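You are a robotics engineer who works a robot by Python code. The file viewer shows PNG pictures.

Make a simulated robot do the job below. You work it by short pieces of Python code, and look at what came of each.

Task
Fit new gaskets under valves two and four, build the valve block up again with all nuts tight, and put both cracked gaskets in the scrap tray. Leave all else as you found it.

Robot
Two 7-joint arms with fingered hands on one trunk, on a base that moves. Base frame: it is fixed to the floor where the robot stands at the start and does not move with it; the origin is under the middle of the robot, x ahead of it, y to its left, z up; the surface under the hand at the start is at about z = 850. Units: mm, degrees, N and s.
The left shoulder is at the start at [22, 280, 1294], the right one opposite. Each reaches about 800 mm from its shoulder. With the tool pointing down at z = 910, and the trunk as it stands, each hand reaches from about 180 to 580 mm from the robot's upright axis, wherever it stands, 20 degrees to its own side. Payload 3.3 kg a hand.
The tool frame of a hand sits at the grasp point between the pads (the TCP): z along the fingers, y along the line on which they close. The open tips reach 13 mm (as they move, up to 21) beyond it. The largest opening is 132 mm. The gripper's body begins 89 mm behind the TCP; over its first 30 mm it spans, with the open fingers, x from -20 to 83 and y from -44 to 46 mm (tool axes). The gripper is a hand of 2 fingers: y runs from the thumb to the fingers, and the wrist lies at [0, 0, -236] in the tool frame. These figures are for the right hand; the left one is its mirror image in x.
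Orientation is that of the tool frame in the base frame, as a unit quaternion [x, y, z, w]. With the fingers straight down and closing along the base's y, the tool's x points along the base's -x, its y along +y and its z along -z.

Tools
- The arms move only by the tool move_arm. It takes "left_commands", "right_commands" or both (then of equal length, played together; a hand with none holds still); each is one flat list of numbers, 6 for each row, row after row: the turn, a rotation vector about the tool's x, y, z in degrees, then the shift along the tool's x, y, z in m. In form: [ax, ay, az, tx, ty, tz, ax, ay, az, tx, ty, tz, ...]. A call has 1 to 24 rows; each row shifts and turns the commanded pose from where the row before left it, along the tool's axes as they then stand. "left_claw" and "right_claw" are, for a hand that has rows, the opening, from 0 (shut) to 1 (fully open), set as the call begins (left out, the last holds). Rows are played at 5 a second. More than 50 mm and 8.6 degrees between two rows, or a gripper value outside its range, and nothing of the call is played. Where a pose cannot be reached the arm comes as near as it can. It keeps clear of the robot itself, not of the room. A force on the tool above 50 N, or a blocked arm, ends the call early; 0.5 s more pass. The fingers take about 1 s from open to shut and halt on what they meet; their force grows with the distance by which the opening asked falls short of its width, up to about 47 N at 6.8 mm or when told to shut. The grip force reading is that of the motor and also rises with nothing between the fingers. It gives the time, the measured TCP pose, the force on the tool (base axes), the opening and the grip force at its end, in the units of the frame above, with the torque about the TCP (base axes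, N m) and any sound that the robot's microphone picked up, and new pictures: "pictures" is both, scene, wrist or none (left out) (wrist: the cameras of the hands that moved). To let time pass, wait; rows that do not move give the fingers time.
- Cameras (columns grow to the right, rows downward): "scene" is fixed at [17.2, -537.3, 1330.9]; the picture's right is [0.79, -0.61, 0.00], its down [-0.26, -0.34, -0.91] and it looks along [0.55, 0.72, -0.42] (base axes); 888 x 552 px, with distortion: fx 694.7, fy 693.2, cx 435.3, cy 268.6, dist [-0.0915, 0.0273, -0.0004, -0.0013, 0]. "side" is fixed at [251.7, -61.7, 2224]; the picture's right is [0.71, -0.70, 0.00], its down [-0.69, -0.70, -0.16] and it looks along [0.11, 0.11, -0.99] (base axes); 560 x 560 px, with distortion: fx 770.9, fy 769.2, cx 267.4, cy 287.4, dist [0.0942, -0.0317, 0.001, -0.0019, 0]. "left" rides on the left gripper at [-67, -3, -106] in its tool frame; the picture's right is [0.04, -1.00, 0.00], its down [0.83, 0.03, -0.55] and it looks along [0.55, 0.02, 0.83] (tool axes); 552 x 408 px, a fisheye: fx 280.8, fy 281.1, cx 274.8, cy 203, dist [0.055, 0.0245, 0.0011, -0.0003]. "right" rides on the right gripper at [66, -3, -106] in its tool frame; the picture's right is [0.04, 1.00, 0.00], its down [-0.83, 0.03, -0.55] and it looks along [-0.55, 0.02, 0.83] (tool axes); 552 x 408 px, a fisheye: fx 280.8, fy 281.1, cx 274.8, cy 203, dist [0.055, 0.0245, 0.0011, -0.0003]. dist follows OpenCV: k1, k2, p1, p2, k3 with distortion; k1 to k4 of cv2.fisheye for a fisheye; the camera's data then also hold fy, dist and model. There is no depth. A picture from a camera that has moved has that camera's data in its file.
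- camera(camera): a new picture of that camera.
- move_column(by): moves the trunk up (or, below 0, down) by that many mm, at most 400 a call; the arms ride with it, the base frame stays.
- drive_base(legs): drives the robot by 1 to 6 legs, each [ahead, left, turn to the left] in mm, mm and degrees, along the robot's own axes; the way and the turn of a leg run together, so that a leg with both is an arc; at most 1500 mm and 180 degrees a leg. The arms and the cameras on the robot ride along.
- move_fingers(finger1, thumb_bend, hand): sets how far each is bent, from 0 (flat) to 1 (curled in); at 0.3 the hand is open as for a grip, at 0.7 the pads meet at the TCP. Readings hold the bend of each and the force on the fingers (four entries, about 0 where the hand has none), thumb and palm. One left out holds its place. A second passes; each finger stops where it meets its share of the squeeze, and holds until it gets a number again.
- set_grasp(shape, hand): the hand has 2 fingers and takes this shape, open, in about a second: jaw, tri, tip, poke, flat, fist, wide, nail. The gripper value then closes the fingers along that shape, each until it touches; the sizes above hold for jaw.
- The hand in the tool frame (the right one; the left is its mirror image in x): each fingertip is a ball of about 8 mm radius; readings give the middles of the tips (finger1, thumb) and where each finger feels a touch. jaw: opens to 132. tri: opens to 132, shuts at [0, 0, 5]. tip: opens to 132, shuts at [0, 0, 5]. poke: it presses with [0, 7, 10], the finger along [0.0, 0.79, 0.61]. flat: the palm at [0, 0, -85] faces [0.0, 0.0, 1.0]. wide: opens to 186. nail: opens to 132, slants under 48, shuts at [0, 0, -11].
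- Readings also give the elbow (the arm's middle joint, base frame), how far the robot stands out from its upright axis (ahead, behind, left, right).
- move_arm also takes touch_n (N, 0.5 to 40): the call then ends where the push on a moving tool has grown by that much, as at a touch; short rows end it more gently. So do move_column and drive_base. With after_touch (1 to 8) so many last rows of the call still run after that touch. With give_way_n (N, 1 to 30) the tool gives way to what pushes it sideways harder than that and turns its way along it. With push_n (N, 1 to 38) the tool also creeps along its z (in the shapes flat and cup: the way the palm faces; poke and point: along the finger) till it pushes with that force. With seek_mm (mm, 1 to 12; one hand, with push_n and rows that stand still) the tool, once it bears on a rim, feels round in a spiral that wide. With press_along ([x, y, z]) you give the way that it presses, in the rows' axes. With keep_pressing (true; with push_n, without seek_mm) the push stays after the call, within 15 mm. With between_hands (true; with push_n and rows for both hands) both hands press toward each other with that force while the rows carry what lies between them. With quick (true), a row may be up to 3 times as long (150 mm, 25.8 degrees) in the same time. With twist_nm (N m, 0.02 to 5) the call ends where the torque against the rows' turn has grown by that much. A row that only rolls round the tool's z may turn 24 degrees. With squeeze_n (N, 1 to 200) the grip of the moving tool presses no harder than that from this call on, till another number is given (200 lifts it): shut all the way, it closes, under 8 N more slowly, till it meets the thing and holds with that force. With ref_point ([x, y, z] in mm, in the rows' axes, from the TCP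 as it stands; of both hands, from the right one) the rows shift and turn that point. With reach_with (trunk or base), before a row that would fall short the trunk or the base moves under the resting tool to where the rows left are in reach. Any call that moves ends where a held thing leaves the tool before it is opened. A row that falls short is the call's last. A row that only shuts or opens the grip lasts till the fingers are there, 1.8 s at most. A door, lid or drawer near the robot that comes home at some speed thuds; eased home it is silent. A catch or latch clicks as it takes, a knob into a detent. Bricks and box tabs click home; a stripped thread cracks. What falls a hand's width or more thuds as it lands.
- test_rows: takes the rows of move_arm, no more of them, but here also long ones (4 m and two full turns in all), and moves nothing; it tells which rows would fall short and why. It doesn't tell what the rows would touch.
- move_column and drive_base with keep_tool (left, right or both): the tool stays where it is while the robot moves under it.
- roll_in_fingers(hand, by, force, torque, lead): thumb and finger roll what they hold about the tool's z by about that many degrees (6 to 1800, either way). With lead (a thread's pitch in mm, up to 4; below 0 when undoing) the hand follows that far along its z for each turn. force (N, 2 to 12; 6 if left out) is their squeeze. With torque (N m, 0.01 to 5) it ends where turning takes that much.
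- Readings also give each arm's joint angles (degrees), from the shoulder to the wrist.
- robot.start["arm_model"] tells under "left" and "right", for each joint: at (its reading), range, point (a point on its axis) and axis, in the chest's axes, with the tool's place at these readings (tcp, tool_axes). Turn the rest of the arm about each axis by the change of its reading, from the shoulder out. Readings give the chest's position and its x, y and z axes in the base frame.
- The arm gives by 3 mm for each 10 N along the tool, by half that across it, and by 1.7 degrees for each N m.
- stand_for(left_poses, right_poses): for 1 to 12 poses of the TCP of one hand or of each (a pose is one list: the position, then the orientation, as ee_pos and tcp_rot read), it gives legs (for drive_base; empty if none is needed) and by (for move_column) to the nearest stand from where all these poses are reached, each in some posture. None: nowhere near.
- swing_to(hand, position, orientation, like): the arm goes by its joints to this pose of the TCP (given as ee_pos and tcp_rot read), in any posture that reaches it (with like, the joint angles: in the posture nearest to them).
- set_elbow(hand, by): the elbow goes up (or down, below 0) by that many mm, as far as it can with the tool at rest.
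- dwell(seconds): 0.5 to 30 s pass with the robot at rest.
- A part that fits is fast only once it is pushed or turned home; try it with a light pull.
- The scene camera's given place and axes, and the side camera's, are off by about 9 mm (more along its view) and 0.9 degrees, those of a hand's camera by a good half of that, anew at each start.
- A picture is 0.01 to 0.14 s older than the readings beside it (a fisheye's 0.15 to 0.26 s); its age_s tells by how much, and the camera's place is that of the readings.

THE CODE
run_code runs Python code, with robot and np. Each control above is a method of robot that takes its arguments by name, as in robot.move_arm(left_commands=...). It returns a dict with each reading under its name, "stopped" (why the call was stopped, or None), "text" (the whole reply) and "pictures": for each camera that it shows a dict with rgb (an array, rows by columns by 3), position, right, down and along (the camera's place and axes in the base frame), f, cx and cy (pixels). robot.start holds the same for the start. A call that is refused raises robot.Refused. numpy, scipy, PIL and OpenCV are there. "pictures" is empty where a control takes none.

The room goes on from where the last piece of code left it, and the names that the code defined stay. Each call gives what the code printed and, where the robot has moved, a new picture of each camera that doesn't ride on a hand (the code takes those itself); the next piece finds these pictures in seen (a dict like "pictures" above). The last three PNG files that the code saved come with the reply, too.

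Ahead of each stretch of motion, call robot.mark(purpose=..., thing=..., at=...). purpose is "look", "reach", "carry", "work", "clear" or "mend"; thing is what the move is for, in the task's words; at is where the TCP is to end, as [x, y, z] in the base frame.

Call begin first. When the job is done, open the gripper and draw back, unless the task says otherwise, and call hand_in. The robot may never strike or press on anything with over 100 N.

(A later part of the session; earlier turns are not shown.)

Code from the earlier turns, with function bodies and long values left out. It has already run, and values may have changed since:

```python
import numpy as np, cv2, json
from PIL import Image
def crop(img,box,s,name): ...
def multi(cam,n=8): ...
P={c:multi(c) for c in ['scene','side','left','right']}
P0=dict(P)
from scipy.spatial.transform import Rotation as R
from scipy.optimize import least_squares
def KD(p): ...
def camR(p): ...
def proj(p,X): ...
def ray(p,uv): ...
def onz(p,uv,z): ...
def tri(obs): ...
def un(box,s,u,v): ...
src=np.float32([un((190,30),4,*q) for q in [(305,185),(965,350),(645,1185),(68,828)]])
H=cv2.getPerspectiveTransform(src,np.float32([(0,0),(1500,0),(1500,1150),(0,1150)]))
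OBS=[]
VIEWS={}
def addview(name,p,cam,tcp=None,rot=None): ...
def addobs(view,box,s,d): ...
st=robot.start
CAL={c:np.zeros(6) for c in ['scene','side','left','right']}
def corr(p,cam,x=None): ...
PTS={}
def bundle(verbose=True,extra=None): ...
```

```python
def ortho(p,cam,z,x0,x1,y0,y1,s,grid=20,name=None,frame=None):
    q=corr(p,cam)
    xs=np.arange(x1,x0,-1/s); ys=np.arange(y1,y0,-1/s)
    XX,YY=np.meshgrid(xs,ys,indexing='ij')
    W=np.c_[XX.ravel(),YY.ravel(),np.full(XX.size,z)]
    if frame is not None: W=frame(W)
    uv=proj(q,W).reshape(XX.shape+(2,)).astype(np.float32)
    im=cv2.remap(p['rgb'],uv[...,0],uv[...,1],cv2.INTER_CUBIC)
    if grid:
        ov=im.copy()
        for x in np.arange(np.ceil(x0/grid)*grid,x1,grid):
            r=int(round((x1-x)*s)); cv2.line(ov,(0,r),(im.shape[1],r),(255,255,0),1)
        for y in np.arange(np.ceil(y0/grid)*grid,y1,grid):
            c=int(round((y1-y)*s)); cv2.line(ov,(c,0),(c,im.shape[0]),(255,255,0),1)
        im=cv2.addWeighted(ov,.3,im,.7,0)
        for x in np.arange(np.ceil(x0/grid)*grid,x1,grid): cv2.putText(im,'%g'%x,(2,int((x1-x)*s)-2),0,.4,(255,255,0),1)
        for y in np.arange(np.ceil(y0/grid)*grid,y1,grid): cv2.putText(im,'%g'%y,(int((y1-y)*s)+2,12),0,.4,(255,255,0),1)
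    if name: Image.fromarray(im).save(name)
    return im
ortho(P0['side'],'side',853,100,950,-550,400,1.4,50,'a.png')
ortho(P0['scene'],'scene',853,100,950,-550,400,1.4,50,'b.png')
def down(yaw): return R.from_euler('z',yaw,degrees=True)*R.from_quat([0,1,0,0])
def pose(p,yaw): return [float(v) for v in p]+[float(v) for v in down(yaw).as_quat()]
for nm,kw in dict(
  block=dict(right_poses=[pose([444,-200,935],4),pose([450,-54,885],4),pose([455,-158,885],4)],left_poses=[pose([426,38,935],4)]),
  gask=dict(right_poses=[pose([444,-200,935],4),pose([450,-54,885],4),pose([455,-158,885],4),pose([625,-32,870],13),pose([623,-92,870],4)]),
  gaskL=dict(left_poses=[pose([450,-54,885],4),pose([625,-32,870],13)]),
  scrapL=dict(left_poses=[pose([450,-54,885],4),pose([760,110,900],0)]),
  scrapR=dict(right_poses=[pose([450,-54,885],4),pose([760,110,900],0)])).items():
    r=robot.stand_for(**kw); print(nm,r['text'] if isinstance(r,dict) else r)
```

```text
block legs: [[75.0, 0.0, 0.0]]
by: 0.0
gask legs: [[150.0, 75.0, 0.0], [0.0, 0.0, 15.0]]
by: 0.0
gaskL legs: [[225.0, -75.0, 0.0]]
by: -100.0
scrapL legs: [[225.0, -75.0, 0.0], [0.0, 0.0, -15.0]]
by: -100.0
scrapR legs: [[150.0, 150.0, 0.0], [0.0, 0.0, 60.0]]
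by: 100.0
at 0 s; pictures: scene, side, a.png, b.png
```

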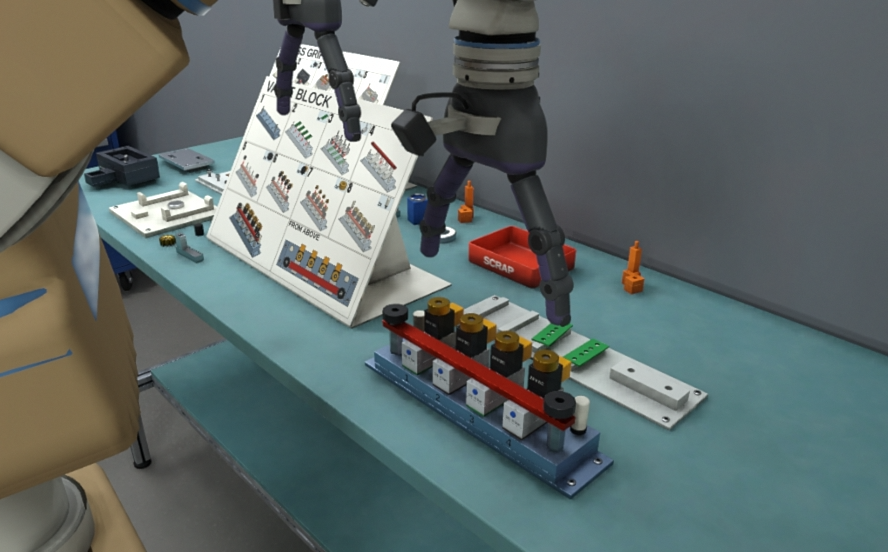

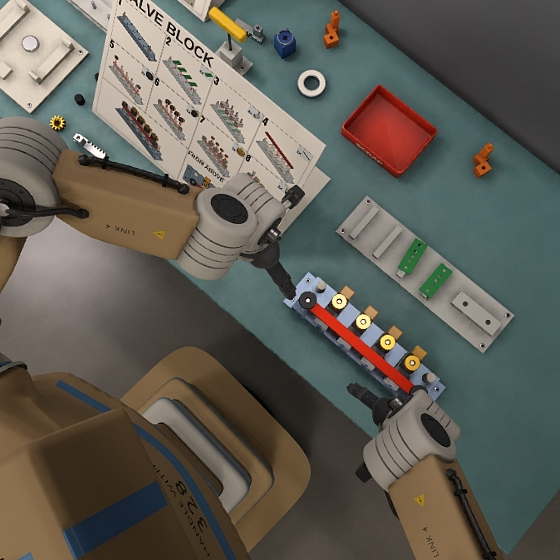

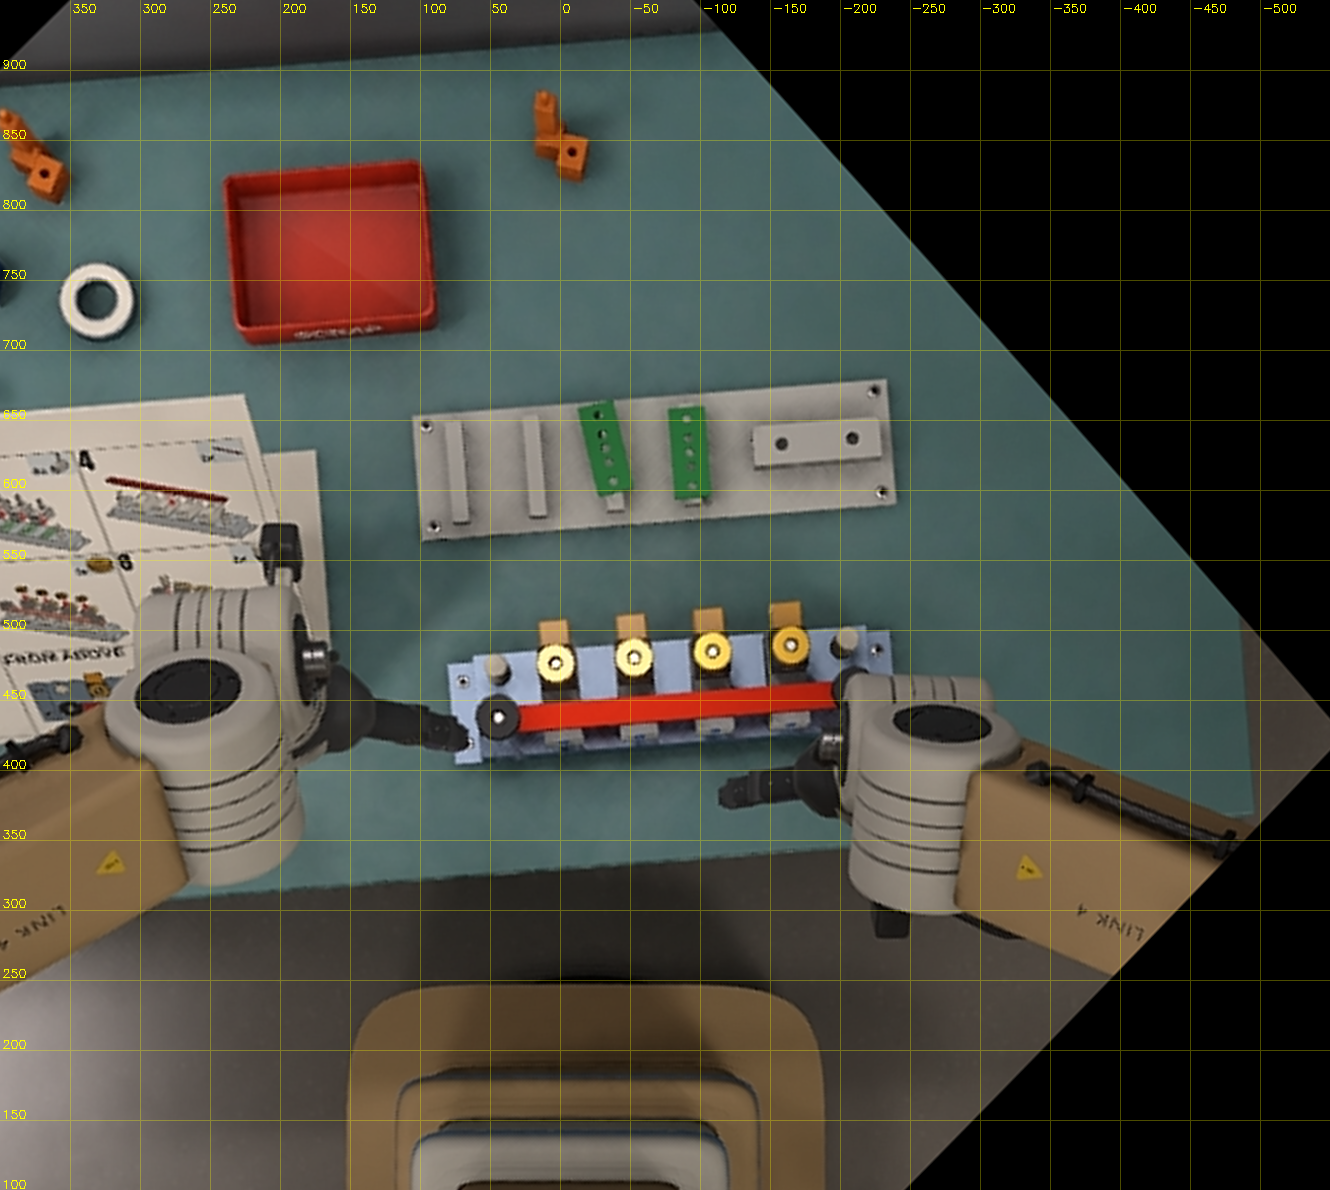

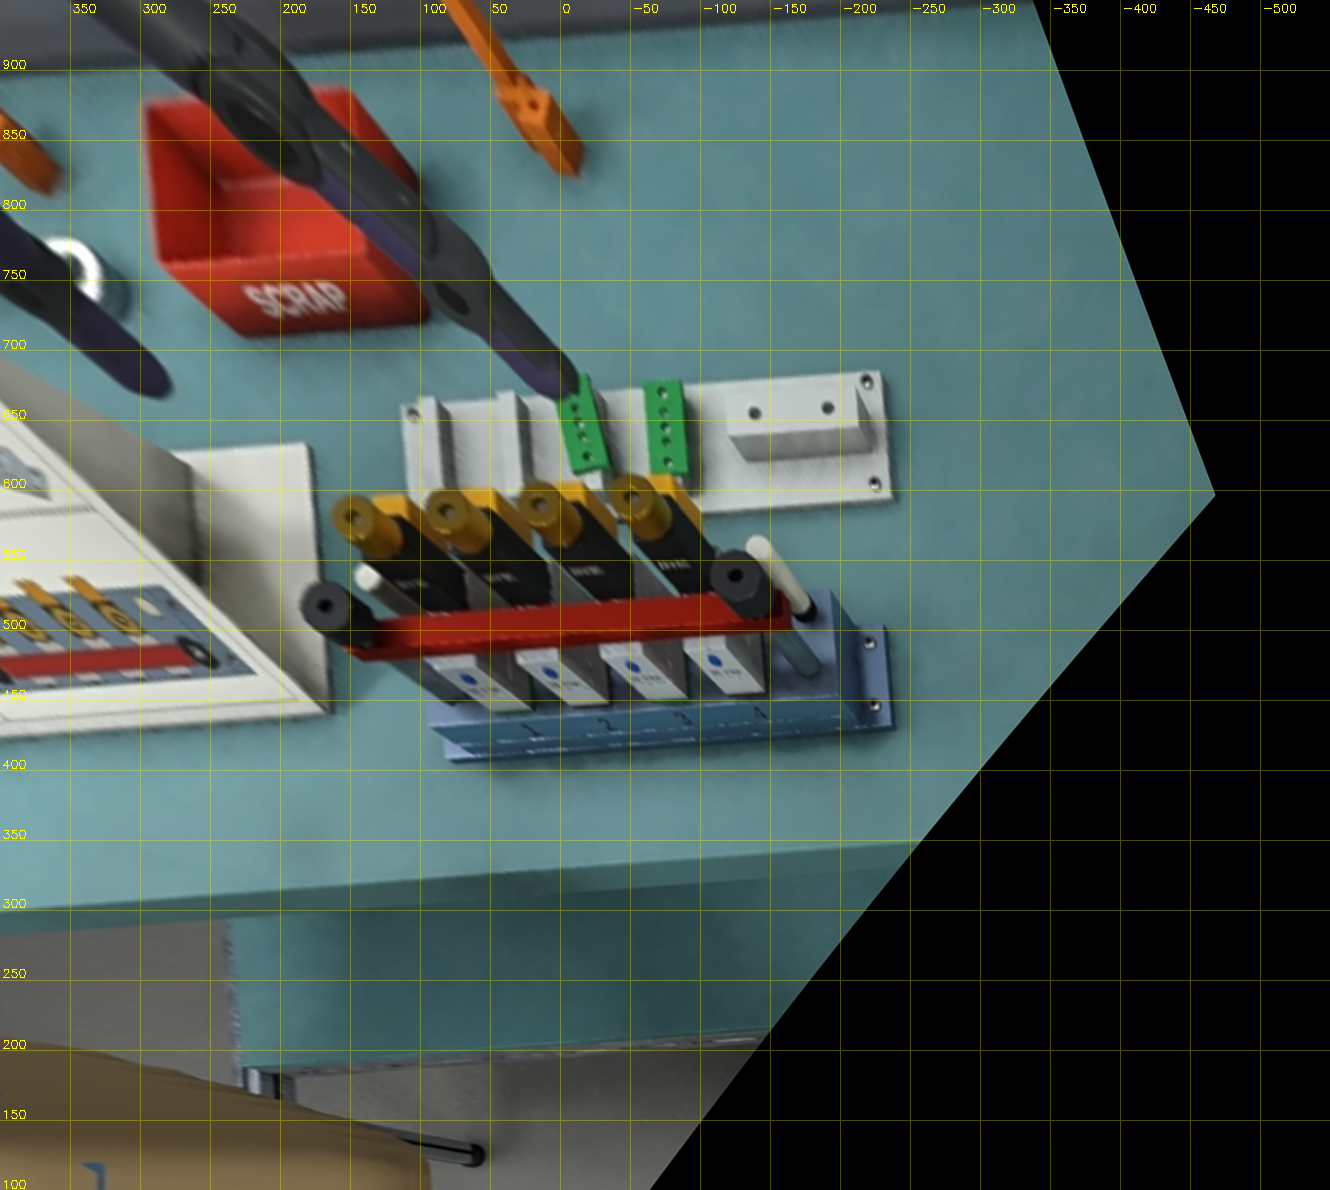

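```python
crop(P0['scene']['rgb'],(0,200,400,552),3,'a.png')
crop(P0['scene']['rgb'],(380,0,620,340),4,'b.png')
crop(P0['side']['rgb'],(0,300,340,560),4,'c.png')
AM=robot.start['arm_model']
def fk(hand,q,allp=False):
    m=AM[hand]; Rm=np.eye(3); t=np.zeros(3); pts=[]; axs=[]
    for i in range(7):
        a=np.array(m['axis'][i]); a=a/np.linalg.norm(a); p=np.array(m['point'][i])
        pts.append(Rm@p+t); axs.append(Rm@a)
        Ri=R.from_rotvec(a*np.radians(q[i]-m['at'][i])).as_matrix()
        t=Rm@(p-Ri@p)+t; Rm=Rm@Ri
    T=Rm@np.array(m['tcp'])+t; A=Rm@np.array(m['tool_axes']).T
    return (T,A,np.array(pts),np.array(axs)) if allp else (T,A)
def ik(hand,pos,Rt,q0,margin=3):
    rg=np.array(AM[hand]['range']); lo=rg[:,0]+margin; hi=rg[:,1]-margin; q=np.clip(np.array(q0,float),lo,hi)
    for it in range(60):
        T,A,pts,axs=fk(hand,q,True)
        e=np.r_[pos-T,200*R.from_matrix(Rt@A.T).as_rotvec()]
        if np.linalg.norm(e)<.3: break
        J=np.r_[np.cross(axs,T-pts).T,200*axs.T]
        w=np.ones(7)
        for k in range(2):
            Jw=J*w; dq=w*(Jw.T@np.linalg.solve(Jw@Jw.T+100*np.eye(6),e))
            w=np.where(((q<=lo+1e-6)&(dq<0))|((q>=hi-1e-6)&(dq>0)),0,w)
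        dq=np.degrees(dq); dq*=min(1,15/np.abs(dq).max()); q=np.clip(q+dq,lo,hi)
    return q,np.linalg.norm(e)
def inchest(stand,p,Rt):
    bx,by,h,dz=stand; Rz=R.from_euler('z',h,degrees=True).as_matrix()
    return Rz.T@(np.array(p,float)-[bx,by,1293+dz])-[7,0,0],Rz.T@Rt
targets=dict(nR=([444,-200,938],4,0),nRup=([444,-200,1010],4,0),nL=([426,38,938],4,0),v4=([455,-158,890],4,0),v4up=([455,-158,1020],4,0),v2=([450,-54,890],4,0),bar=([365,-85,865],94,0),gA=([625,-32,872],13,0),gB=([623,-92,872],4,0),park=([460,-300,860],4,0),
  scrap=([750,135,875],30,0),scrapT=([750,135,885],30,20))
def tilt(yaw,t): return (down(yaw)*R.from_euler('y',-t,degrees=True))
print(tilt(0,20).apply([0,0,1]))
for stand in [(150,130,10,0),(150,100,10,-80),(130,130,15,-100),(150,75,15,0),(120,150,4,-100),(120,100,20,-100)]:
    print(stand)
    for k,(p,yw,t) in targets.items():
        pp,RR=inchest(stand,p,tilt(yw,t).as_matrix()); q,e=ik('right',pp,RR,AM['right']['at'])
        print('   ',k,q.round(0),round(e,1))
```

```text
[ 0.34  0.   -0.94]
(150, 130, 10, 0)
    nR [ 118.   64. -144.  136.  -62.  -11.   70.] 0.0
    nRup [ 139.   64. -144.  141.  -69.    6.   74.] 4.7
    nL [ 107.    7. -125.  127.  -54.   -4.  119.] 0.0
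    v4 [ 105.   49. -143.  129.  -50.  -17.   75.] 0.1
    v4up [ 137.   51. -144.  141.  -59.    7.   84.] 2.9
    v2 [ 100.   25. -135.  127.  -50.  -15.   99.] 0.3
    bar [  92.   21. -144.  140.  -48.  -36.   19.] 0.2
    gA [  96.   15. -139.   78.  -44.   15.   64.] 0.1
    gB [  98.   24. -140.   83.  -44.   12.   66.] 0.1
    park [ 105.   79. -144.  113.  -52.  -12.   35.] 0.0
    scrap [  84.  -14. -144.   26.  -40.   42.   49.] 72.2
    scrapT [  80.  -14. -144.   22.  -36.   28.   45.] 0.2
(150, 100, 10, -80)
    nR [ 137.   55. -144.  141.  -63.    8.   81.] 25.6
    nRup [ 155.   53. -144.  141.  -66.   26.   81.] 26.3
    nL [ 119.    6. -115.  127.  -56.   11.  124.] 0.0
    v4 [ 119.   45. -137.  139.  -58.   -4.   90.] 0.1
    v4up [ 155.   41. -144.  141.  -54.   26.   91.] 5.8
    v2 [ 113.   22. -127.  133.  -55.   -1.  110.] 0.0
    bar [ 115.    8. -144.  141.  -37.  -10.   29.] 27.2
    gA [ 107.   13. -135.   84.  -51.   21.   68.] 0.2
    gB [ 109.   23. -137.   90.  -51.   18.   72.] 0.1
    park [ 125.   80. -144.  126.  -71.   -7.   48.] 0.0
    scrap [  88.  -20. -144.   15.  -50.   54.   44.] 74.9
    scrapT [  93.  -16. -144.   31.  -39.   32.   51.] 0.2
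(130, 130, 15, -100)
    nR [ 149.   73. -144.  141.  -81.   14.   72.] 8.6
    nRup [ 167.   63. -144.  141.  -81.   33.   76.] 22.0
    nL [ 124.   18. -117.  135.  -57.   13.  124.] 0.0
    v4 [ 131.   60. -144.  141.  -65.   -0.   82.] 0.6
    v4up [ 163.   56. -144.  141.  -71.   31.   83.] 1.8
    v2 [ 119.   35. -130.  139.  -58.    0.  106.] 0.0
    bar [ 117.   28. -144.  141.  -45.   -2.   17.] 45.1
    gA [ 112.   24. -138.   90.  -52.   20.   66.] 0.1
    gB [ 114.   34. -140.   94.  -53.   18.   68.] 0.0
    park [ 70.  96. -79. 123. -81.  -4.  39.] 0.2
    scrap [  92.  -12. -144.   21.  -52.   53.   41.] 57.5
    scrapT [ 101.   -0. -139.   51.  -40.   23.   51.] 0.2
(150, 75, 15, 0)
    nR [ 115.   56. -144.  141.  -58.  -13.   85.] 6.4
    nRup [ 139.   52. -144.  141.  -57.    8.   85.] 24.0
    nL [ 106.    1. -122.  122.  -55.   -2.  126.] 0.2
    v4 [ 102.   42. -141.  134.  -51.  -21.   91.] 0.2
    v4up [ 138.   39. -144.  141.  -48.    9.   96.] 16.6
    v2 [  99.   18. -133.  127.  -52.  -15.  111.] 0.2
    bar [  92.    9. -141.  139.  -50.  -34.   38.] 0.0
    gA [  96.   14. -138.   80.  -45.   13.   71.] 0.1
    gB [  98.   24. -139.   87.  -45.    9.   75.] 0.0
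    park [ 102.   79. -144.  123.  -52.  -19.   47.] 0.0
    scrap [  84.  -13. -144.   26.  -39.   43.   55.] 76.3
    scrapT [  78.  -16. -144.   16.  -38.   29.   47.] 3.0
(120, 150, 4, -100)
    nR [ 137.   55. -141.  128.  -67.   14.   64.] 0.0
    nRup [ 148.   54. -138.  126.  -75.   27.   62.] 0.0
    nL [ 122.   12. -117.  123.  -57.   17.  108.] 0.0
    v4 [ 124.   46. -139.  125.  -58.    6.   71.] 0.0
    v4up [ 145.   46. -133.  125.  -70.   30.   70.] 0.0
    v2 [ 118.   27. -129.  125.  -55.    7.   91.] 0.0
    bar [ 121.   24. -144.  141.  -43.   -6.   10.] 9.8
    gA [ 107.    7. -139.   67.  -51.   33.   55.] 0.2
    gB [ 108.   16. -140.   71.  -51.   30.   58.] 0.1
    park [ 124.   68. -144.  109.  -66.    5.   35.] 0.0
    scrap [  89.  -20. -144.   12.  -48.   57.   41.] 94.5
    scrapT [  92.  -16. -144.   23.  -37.   39.   44.] 20.7
(120, 100, 20, -100)
    nR [ 150.   74. -144.  141.  -81.   16.   76.] 19.9
    nRup [ 167.   63. -144.  141.  -81.   36.   81.] 26.8
    nL [ 123.   18. -116.  134.  -58.   13.  128.] 0.0
    v4 [ 130.   60. -144.  141.  -64.    1.   88.] 9.3
    v4up [ 163.   56. -144.  141.  -72.   34.   88.] 27.6
    v2 [ 119.   35. -129.  140.  -58.   -0.  113.] 0.0
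    bar [ 117.   22. -144.  141.  -42.   -2.   27.] 46.9
    gA [ 113.   27. -138.   92.  -53.   19.   69.] 0.1
    gB [ 115.   37. -140.   97.  -54.   16.   72.] 0.0
    park [ 129.   85. -144.  126.  -81.   -5.   55.] 109.5
    scrap [  92.   -9. -144.   21.  -53.   53.   42.] 55.7
    scrapT [ 101.    2. -139.   51.  -41.   23.   54.] 0.2
at 0 s; pictures: a.png, b.png, c.png
```

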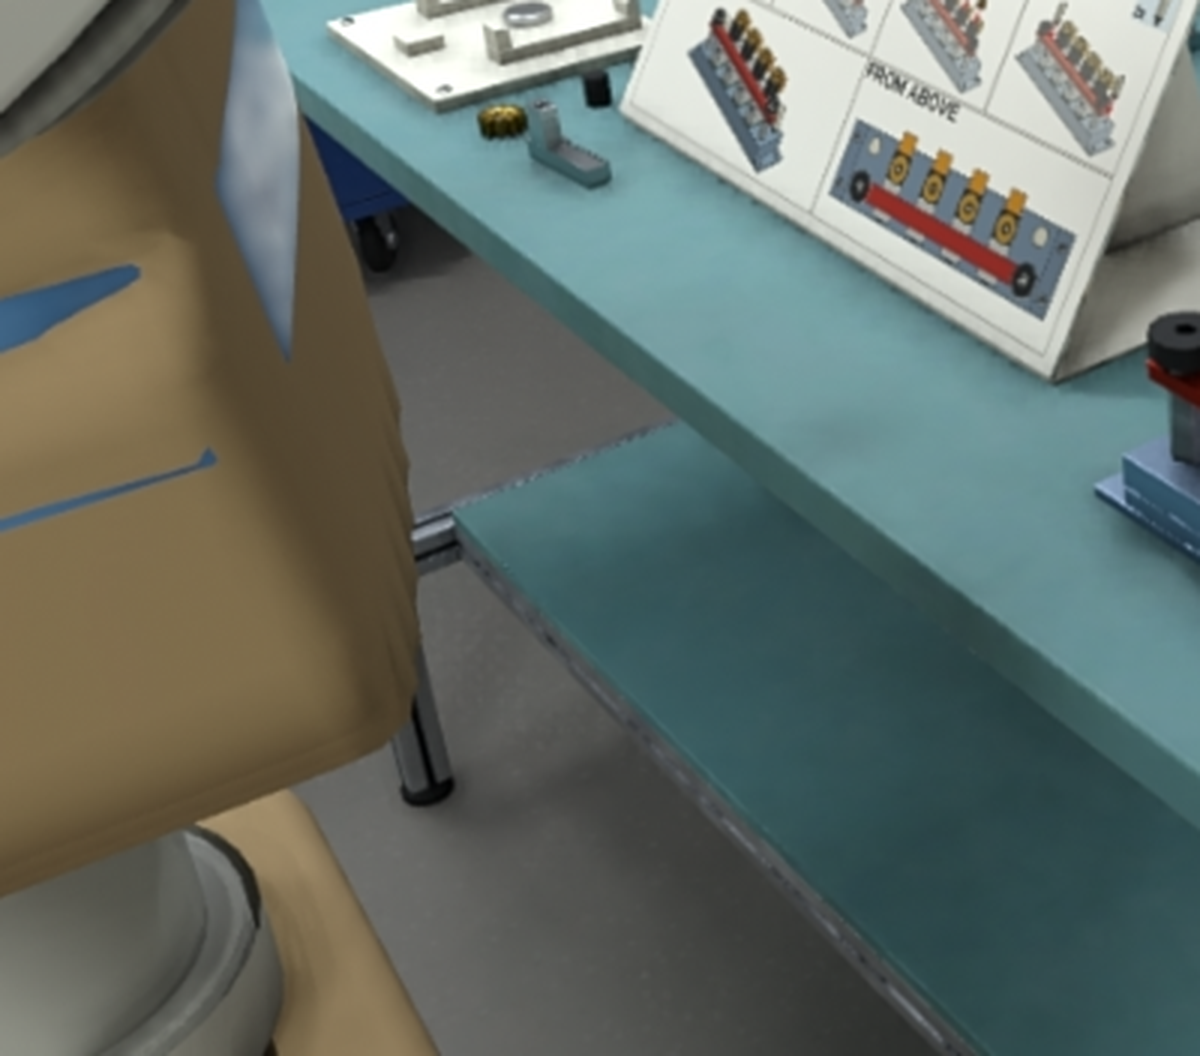

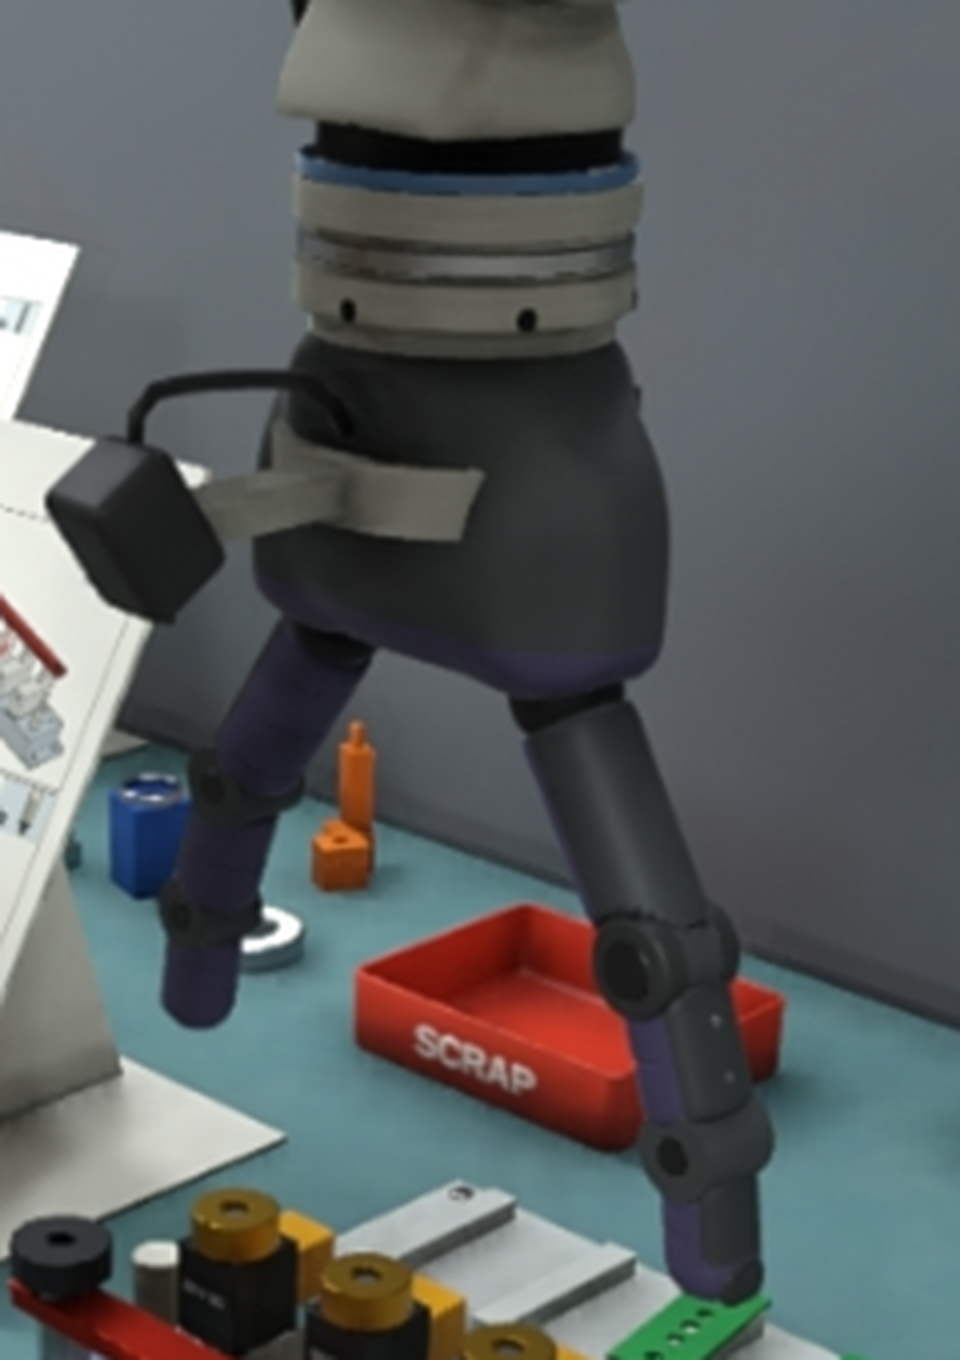

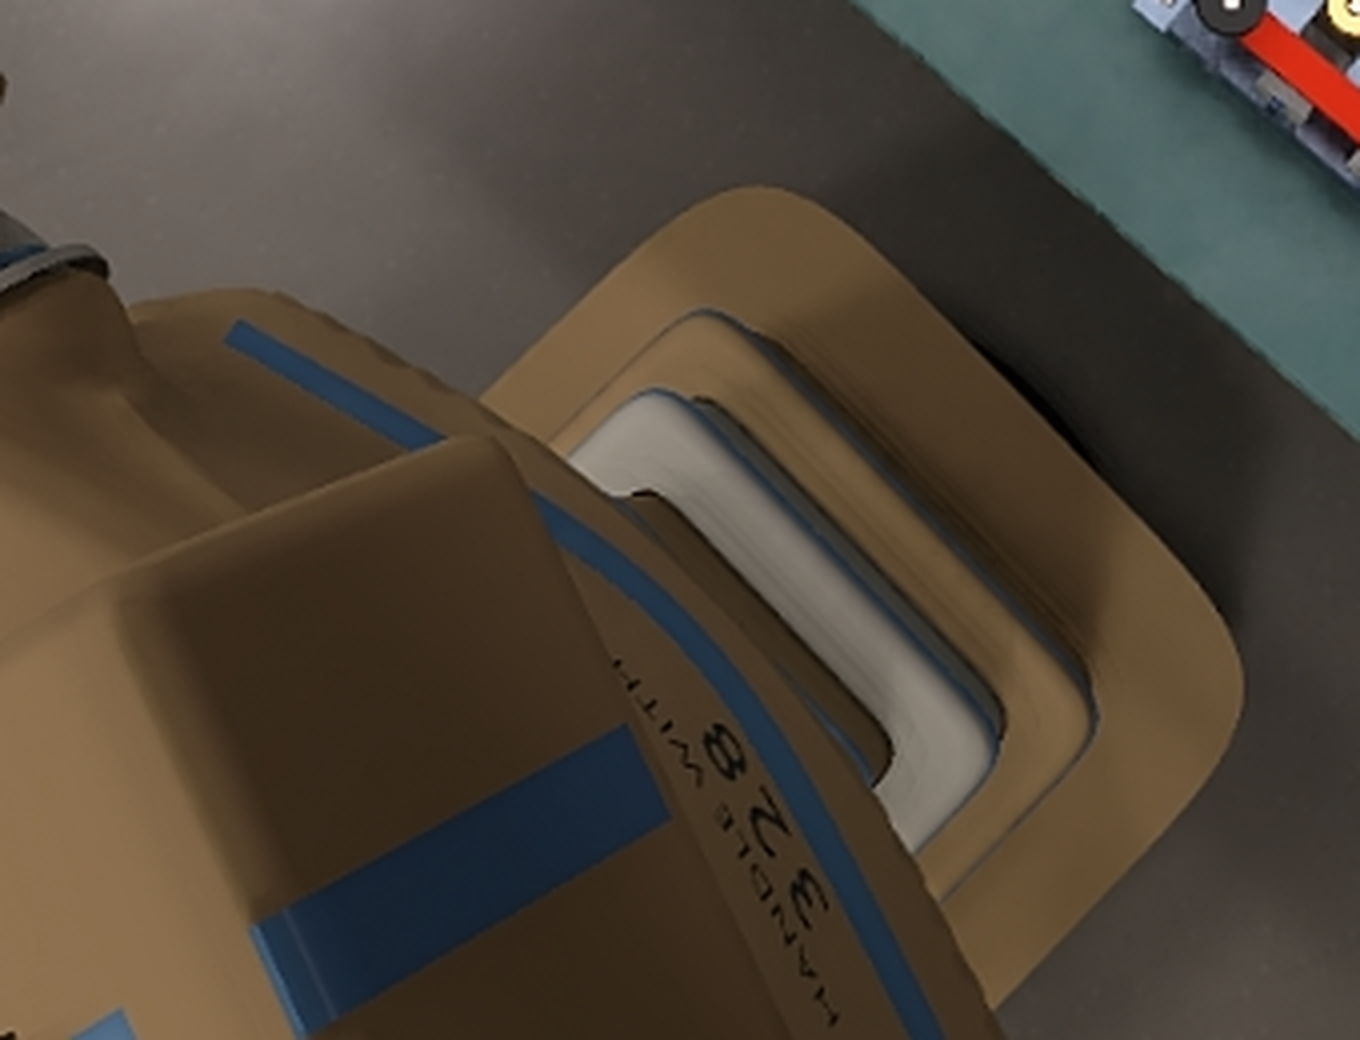

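```python
cs=corr(P0['scene'],'scene'); cd=corr(P0['side'],'side'); cl=corr(P0['left'],'left'); cr=corr(P0['right'],'right')
print('leg foot',onz(cs,un((0,200),3,427,792),0))
for z in (150,200,250,300): print('shelf corner',z,onz(cs,un((0,200),3,455,515),z),onz(cs,un((0,200),3,970,1056),z))
print('board top R',onz(cd,un((80,0),5,1230,728),1130), tri([(cd,un((80,0),5,1230,728)),(cs,un((380,0),4,212,472))]))
print('board bottom R',onz(cs,un((190,30),4,645,1185),853))
for a,b in [((380,0,4,355,972),(345,124)),((380,0,4,525,905),(381,86)),((380,0,4,787,995),(437,128)),((380,0,4,620,1078),(400,170))]:
    print('scrap rim',tri([(cs,un(a[:2],*a[2:])),(cd,np.array(b,float))]))
rg=np.array(AM['right']['range'])
def ikbest(pos,Rt,q0):
    best=None
    for m in (2,6,10,15,20):
        q,e=ik('right',pos,Rt,q0,m)
        if e>1: break
        best=(m,q); q0=q
    return best if best else (-round(e),q)
targets=dict(nR=([444,-200,938],4,0),nRup=([444,-200,990],4,0),nL=([426,38,938],4,0),v4up=([455,-158,1000],4,0),v2=([450,-54,890],4,0),bar=([435,-81,975],94,0),gA=([625,-32,872],13,0),park=([470,-300,860],4,0),
  scrapT=([755,135,875],25,25))
for bx in (110,130,150):
  for by in (100,150,200):
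    for h in (4,15):
      for dz in (0,-60):
        o=[]
        for k,(p,yw,t) in targets.items():
            pp,RR=inchest((bx,by,h,dz),p,tilt(yw,t).as_matrix()); o.append(ikbest(pp,RR,AM['right']['at'])[0])
        print(bx,by,h,dz,o)
```

```text
leg foot [[ 316.67 1139.95    0.  ]]
shelf corner 150 [[ 442.42 1351.11  150.  ]] [[500.39 431.14 150.  ]]
shelf corner 200 [[ 424.37 1270.88  200.  ]] [[479.89 389.9  200.  ]]
shelf corner 250 [[ 406.32 1190.65  250.  ]] [[459.38 348.65 250.  ]]
shelf corner 300 [[ 388.27 1110.42  300.  ]] [[438.87 307.41 300.  ]]
board top R [[ 583.92  168.94 1130.  ]] (array([ 587.82,  171.5 , 1117.38]), [array([ 0., -0.]), array([-0.,  0.])])
board bottom R [[443.1  166.75 853.  ]]
scrap rim (array([708.83, 224.06, 887.21]), [array([ 1.8, -0.2]), array([-1.6,  0.3])])
scrap rim (array([805.96, 227.04, 891.4 ]), [array([ 1.1, -0.1]), array([-1.1,  0.1])])
scrap rim (array([822.35,  98.8 , 889.38]), [array([-0.3,  0. ]), array([ 0.3, -0. ])])
scrap rim (array([720.03,  91.7 , 885.59]), [array([-0.3,  0. ]), array([ 0.2, -0. ])])
110 100 4 0 [20, 15, 20, 20, 20, 20, 10, 20, -53]
110 100 4 -60 [15, 15, 20, 15, 20, 15, 15, 20, -33]
110 100 15 0 [10, 2, 20, 6, 20, 6, 20, 20, -12]
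110 100 15 -60 [2, 2, 20, 2, 15, 2, 20, 10, 10]
110 150 4 0 [15, 15, 20, 15, 20, 15, 20, 20, -36]
110 150 4 -60 [15, 10, 20, 15, 20, 15, 20, 15, -22]
110 150 15 0 [10, 2, 15, 6, 15, 2, 20, 20, 20]
110 150 15 -60 [2, -11, 10, 6, 10, -2, 20, 10, 20]
110 200 4 0 [15, 10, 20, 10, 20, 15, 20, 20, -21]
110 200 4 -60 [10, 6, 15, 10, 20, 10, 20, 15, -6]
110 200 15 0 [6, -104, 10, 2, 15, 2, 20, 20, 20]
110 200 15 -60 [-102, -49, 2, -16, 10, -15, 20, 20, 20]
130 100 4 0 [15, 10, 20, 15, 20, 15, 20, 20, -34]
130 100 4 -60 [10, 10, 20, 10, 20, 10, 20, 15, -22]
130 100 15 0 [6, -4, 20, 2, 15, 2, 20, 20, 10]
130 100 15 -60 [-6, -37, 15, -5, 10, -6, 20, 10, 15]
130 150 4 0 [15, 10, 20, 15, 20, 10, 20, 20, -21]
130 150 4 -60 [10, 10, 20, 10, 20, 10, 20, 15, -8]
130 150 15 0 [6, 2, 10, 2, 15, -6, 20, 20, 20]
130 150 15 -60 [-19, -16, 6, -3, 6, -15, 20, 20, 20]
130 200 4 0 [15, 10, 15, 10, 20, 10, 20, 20, -5]
130 200 4 -60 [10, 6, 10, 10, 15, 6, 20, 15, 15]
130 200 15 0 [10, -104, 6, -36, 10, -8, 20, 20, 20]
130 200 15 -60 [-35, -55, -2, -22, 2, -61, 20, 20, 20]
150 100 4 0 [10, 6, 20, 10, 20, 10, 20, 20, -23]
150 100 4 -60 [6, 6, 20, 6, 20, 6, 20, 15, -12]
150 100 15 0 [-2, -17, 15, -46, 15, -9, 20, 20, 15]
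150 100 15 -60 [-19, -25, 10, -61, 6, -46, 20, 15, 20]
150 150 4 0 [15, 10, 20, 10, 20, 6, 20, 20, -7]
150 150 4 -60 [10, 6, 15, 6, 15, 2, 20, 15, 6]
150 150 15 0 [2, -10, 6, -11, 10, -18, 20, 20, 20]
150 150 15 -60 [-60, -25, 2, -16, 2, -29, 20, 20, 20]
150 200 4 0 [15, 6, 15, 10, 20, 6, 20, 20, 15]
150 200 4 -60 [6, 2, 10, 6, 10, 2, 20, 15, 20]
150 200 15 0 [10, -39, 2, -11, 6, -20, 20, 20, 20]
150 200 15 -60 [-44, -109, -33, -27, -4, -100, 20, 20, 20]
at 0 s; pictures: none, as the robot has not moved
```

```python
targets['scrapT']=([752,135,875],25,25); targets['scrapT2']=([752,135,875],25,15)
for s in [(120,140,10,0),(120,140,11,30),(120,160,10,0),(130,160,9,0),(110,140,12,0),(130,140,11,20),(140,160,8,0)]:
    o=[]
    for k,(p,yw,t) in targets.items():
        pp,RR=inchest(s,p,tilt(yw,t).as_matrix()); o.append(ikbest(pp,RR,AM['right']['at'])[0])
    print(s,o)
s=(120,160,10,0)
for k,(p,yw,t) in targets.items():
    pp,RR=inchest(s,p,tilt(yw,t).as_matrix()); m,q=ikbest(pp,RR,AM['right']['at']); print(k,m,q.round(0),fk('right',q,True)[2][3].round(0))
```

```text
(120, 140, 10, 0) [15, 10, 20, 10, 20, 6, 20, 20, -7, -37]
(120, 140, 11, 30) [15, 10, 20, 10, 20, 10, 20, 20, -12, -41]
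(120, 160, 10, 0) [15, 6, 15, 10, 20, 6, 20, 20, 6, -30]
(130, 160, 9, 0) [15, 6, 15, 10, 20, 6, 20, 20, 10, -27]
(110, 140, 12, 0) [15, 10, 20, 10, 20, 6, 20, 20, -6, -36]
(130, 140, 11, 20) [10, 6, 20, 6, 20, 6, 20, 20, -1, -31]
(140, 160, 8, 0) [10, 6, 15, 6, 20, 2, 20, 20, 15, -24]
nR 15 [ 112.   71. -132.  127.  -69.   -7.   58.] [ 127. -549.   26.]
nRup 6 [ 131.   71. -141.  132.  -73.    2.   62.] [ 115. -548.   60.]
nL 15 [ 107.   15. -128.  125.  -53.   -4.  110.] [ 294. -332.   71.]
v4up 10 [ 128.   60. -137.  132.  -69.    5.   72.] [ 155. -523.   84.]
v2 20 [  96.   37. -127.  122.  -58.  -13.   86.] [ 262. -436.   10.]
bar 6 [ 122.   39. -141.  137.  -52.   -2.    2.] [ 229. -447.  111.]
gA 20 [  90.   20. -127.   66.  -56.   14.   48.] [ 297. -357.  -15.]
park 20 [  92.   78. -127.  100.  -56.   -5.   26.] [ 100. -559.  -12.]
scrapT 6 [  76.  -11. -141.   15.  -33.   25.   43.] [ 283. -204.  -90.]
scrapT2 -30 [  80.  -11. -145.   21.  -34.   32.   49.] [ 290. -211.  -70.]
at 0 s; pictures: none, as the robot has not moved
```

```python
def brief(r,h='right'):
    print('t',r['t'],'stop',r['stopped'],'pos',r[h+'_ee_pos'],'rot',np.round((R.from_quat(r[h+'_tcp_rot'])*down(0).inv()).as_rotvec(degrees=True),2),'F',r[h+'_contact_force'],'M',r[h+'_moment'],'gap',r[h+'_finger_gap'],'grip',r[h+'_finger_force'],'q',r[h+'_joint angles'])
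robot.mark(purpose='reach',thing='left clamp nut of the valve block',at=[518,39,1092])
r=robot.drive_base(legs=[[142,149,9.7]])
print(r['text'])
```

```text
t: 2.4
left_ee_pos: [494.0, 344.5, 1157.3]
left_tcp_rot: [-0.082, 0.997, 0.001, -0.001]
left_contact_force: [0.4, 0.2, 0.1]
left_moment: [-0.02, 0.03, -0.02]
left_finger_gap: 132.1
left_finger_force: 0.0
left_shape: jaw
left_bend: [0.3, 0.3]
left_finger forces: [0.1, 0.0, 0.0, 0.1, 0.0, 0.0]
left_fingertips: [[-0.5, 73.7, 6.0], [-0.5, -75.1, 5.9]]
left_joint angles: [136.8, 5.1, -123.0, 92.7, -60.0, 44.8, -94.1]
left_elbow: [311.5, 477.4, 1495.2]
right_ee_pos: [516.7, 37.0, 1092.1]
right_tcp_rot: [-0.083, 0.997, 0.001, -0.001]
right_contact_force: [0.0, 0.1, -0.6]
right_moment: [-0.01, 0.03, -0.01]
right_finger_gap: 131.9
right_finger_force: 0.0
right_shape: jaw
right_bend: [0.3, 0.3]
right_finger forces: [0.0, 0.0, 0.0, 0.0, 0.0, 0.1]
right_fingertips: [[0.2, 73.7, 5.0], [0.8, -73.8, 5.1]]
right_joint angles: [130.3, 19.5, -122.4, 110.8, -60.6, 28.8, 88.1]
right_elbow: [430.5, -152.6, 1464.2]
trunk travel left (down, up): [-575.0, 186.0]
robot x, y, heading: [130.5, 159.8, 9.3]
stands out: [482.0, 295.0, 347.0, 422.0]
chest position: [133.1, 161.4, 1293.3]
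chest axes: [[0.9864, 0.1643, -0.0109], [-0.1643, 0.9864, 0.0006], [0.0108, 0.0012, 0.9999]]
at 2 s; pictures: scene, side
```

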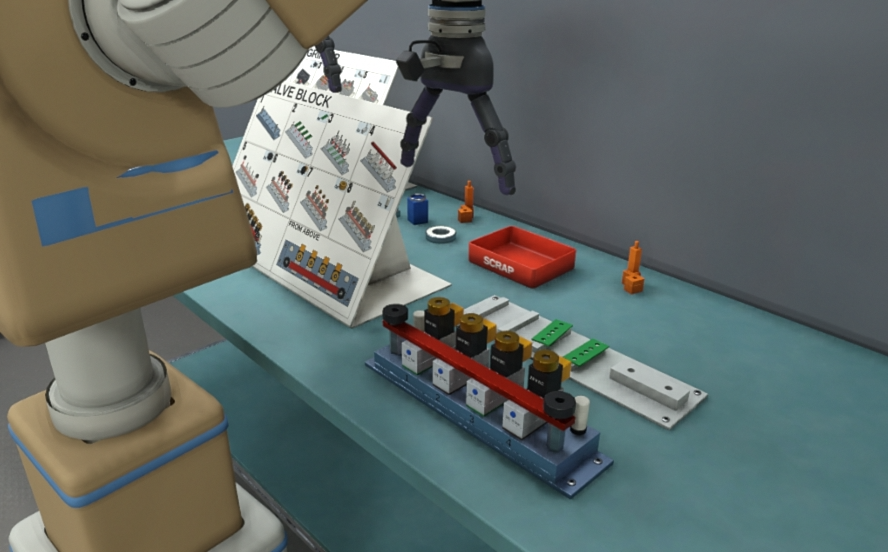

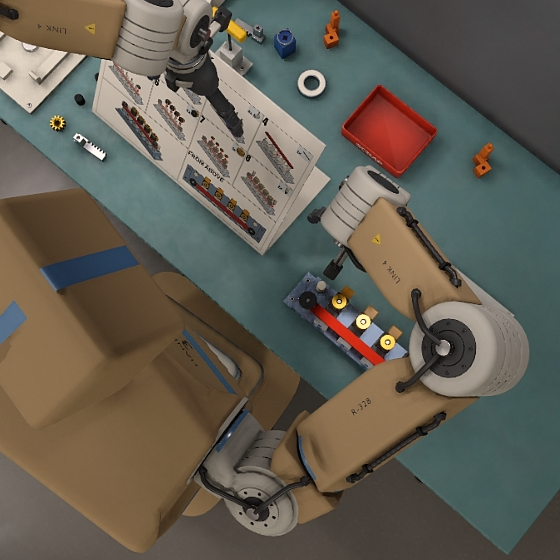

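```python
from scipy.spatial.transform import Slerp
S={'r':r}
def cur(h='right'):
    r=S['r']; return np.array(r[h+'_ee_pos'],float),R.from_quat(r[h+'_tcp_rot'])
def torows(p0,R0,poses):
    rows=[]
    for p,Rr in poses:
        rows+=list((R0.inv()*Rr).as_rotvec(degrees=True))+list(R0.inv().apply(np.array(p,float)-p0)/1000); p0=np.array(p,float); R0=Rr
    return [float(v) for v in rows]
def snap(name,cam='right',n=6):
    p=multi(cam,n); r=robot.camera(camera=cam); 
    if cam in('left','right'):
        rr=r if cam+'_ee_pos' in r else S['r']
        addview(name,p,cam,rr[cam+'_ee_pos'],rr[cam+'_tcp_rot'])
    else: addview(name,p,cam)
    return p
p=snap('R1'); crop(p['rgb'],(0,0,552,408),2.5,'a.png')
p=snap('L1','left'); crop(p['rgb'],(0,0,552,408),2,'b.png')
p0,R0=cur()
for nm,seq in dict(nL=[([426,38,990],down(4)),([426,38,935],down(4))],nR=[([444,-200,990],down(4)),([444,-200,935],down(4))],
   scrap=[([700,100,960],tilt(25,25)),([755,135,875],tilt(25,25))],v4=[([455,-158,1010],down(4)),([455,-158,885],down(4))],bar=[([435,-81,990],down(94)),([435,-81,920],down(94))],bar2=[([435,-81,990],down(-86)),([435,-81,920],down(-86))]).items():
    print(nm,robot.test_rows(right_commands=torows(p0,R0,seq))['text'])
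```

```text
nL every row is in reach
right fingertips at the last pose, as now bent (base frame): [[421.0, 111.0, 931.0], [431.0, -36.0, 931.0]]
nR every row is in reach
right fingertips at the last pose, as now bent (base frame): [[439.0, -127.0, 931.0], [449.0, -274.0, 931.0]]
scrap every row is in reach
right fingertips at the last pose, as now bent (base frame): [[726.0, 202.0, 871.0], [789.0, 68.0, 872.0]]
v4 every row is in reach
right fingertips at the last pose, as now bent (base frame): [[450.0, -85.0, 881.0], [460.0, -232.0, 881.0]]
bar every row is in reach
right fingertips at the last pose, as now bent (base frame): [[361.0, -87.0, 916.0], [509.0, -76.0, 916.0]]
bar2 right hand would fall short: row 1, 2 (row 1: joint 5, 7 at its end (1 is at the shoulder); short by 22.0 mm and 12.0 degrees; the last pose is in reach with the trunk moved by 50.0 mm; with reach_with the robot looks for a place from which the rows are in reach)
right fingertips at the last pose, as now bent (base frame): [[509.0, -76.0, 916.0], [361.0, -87.0, 916.0]]
at 2 s; pictures: scene, side, a.png, b.png
```

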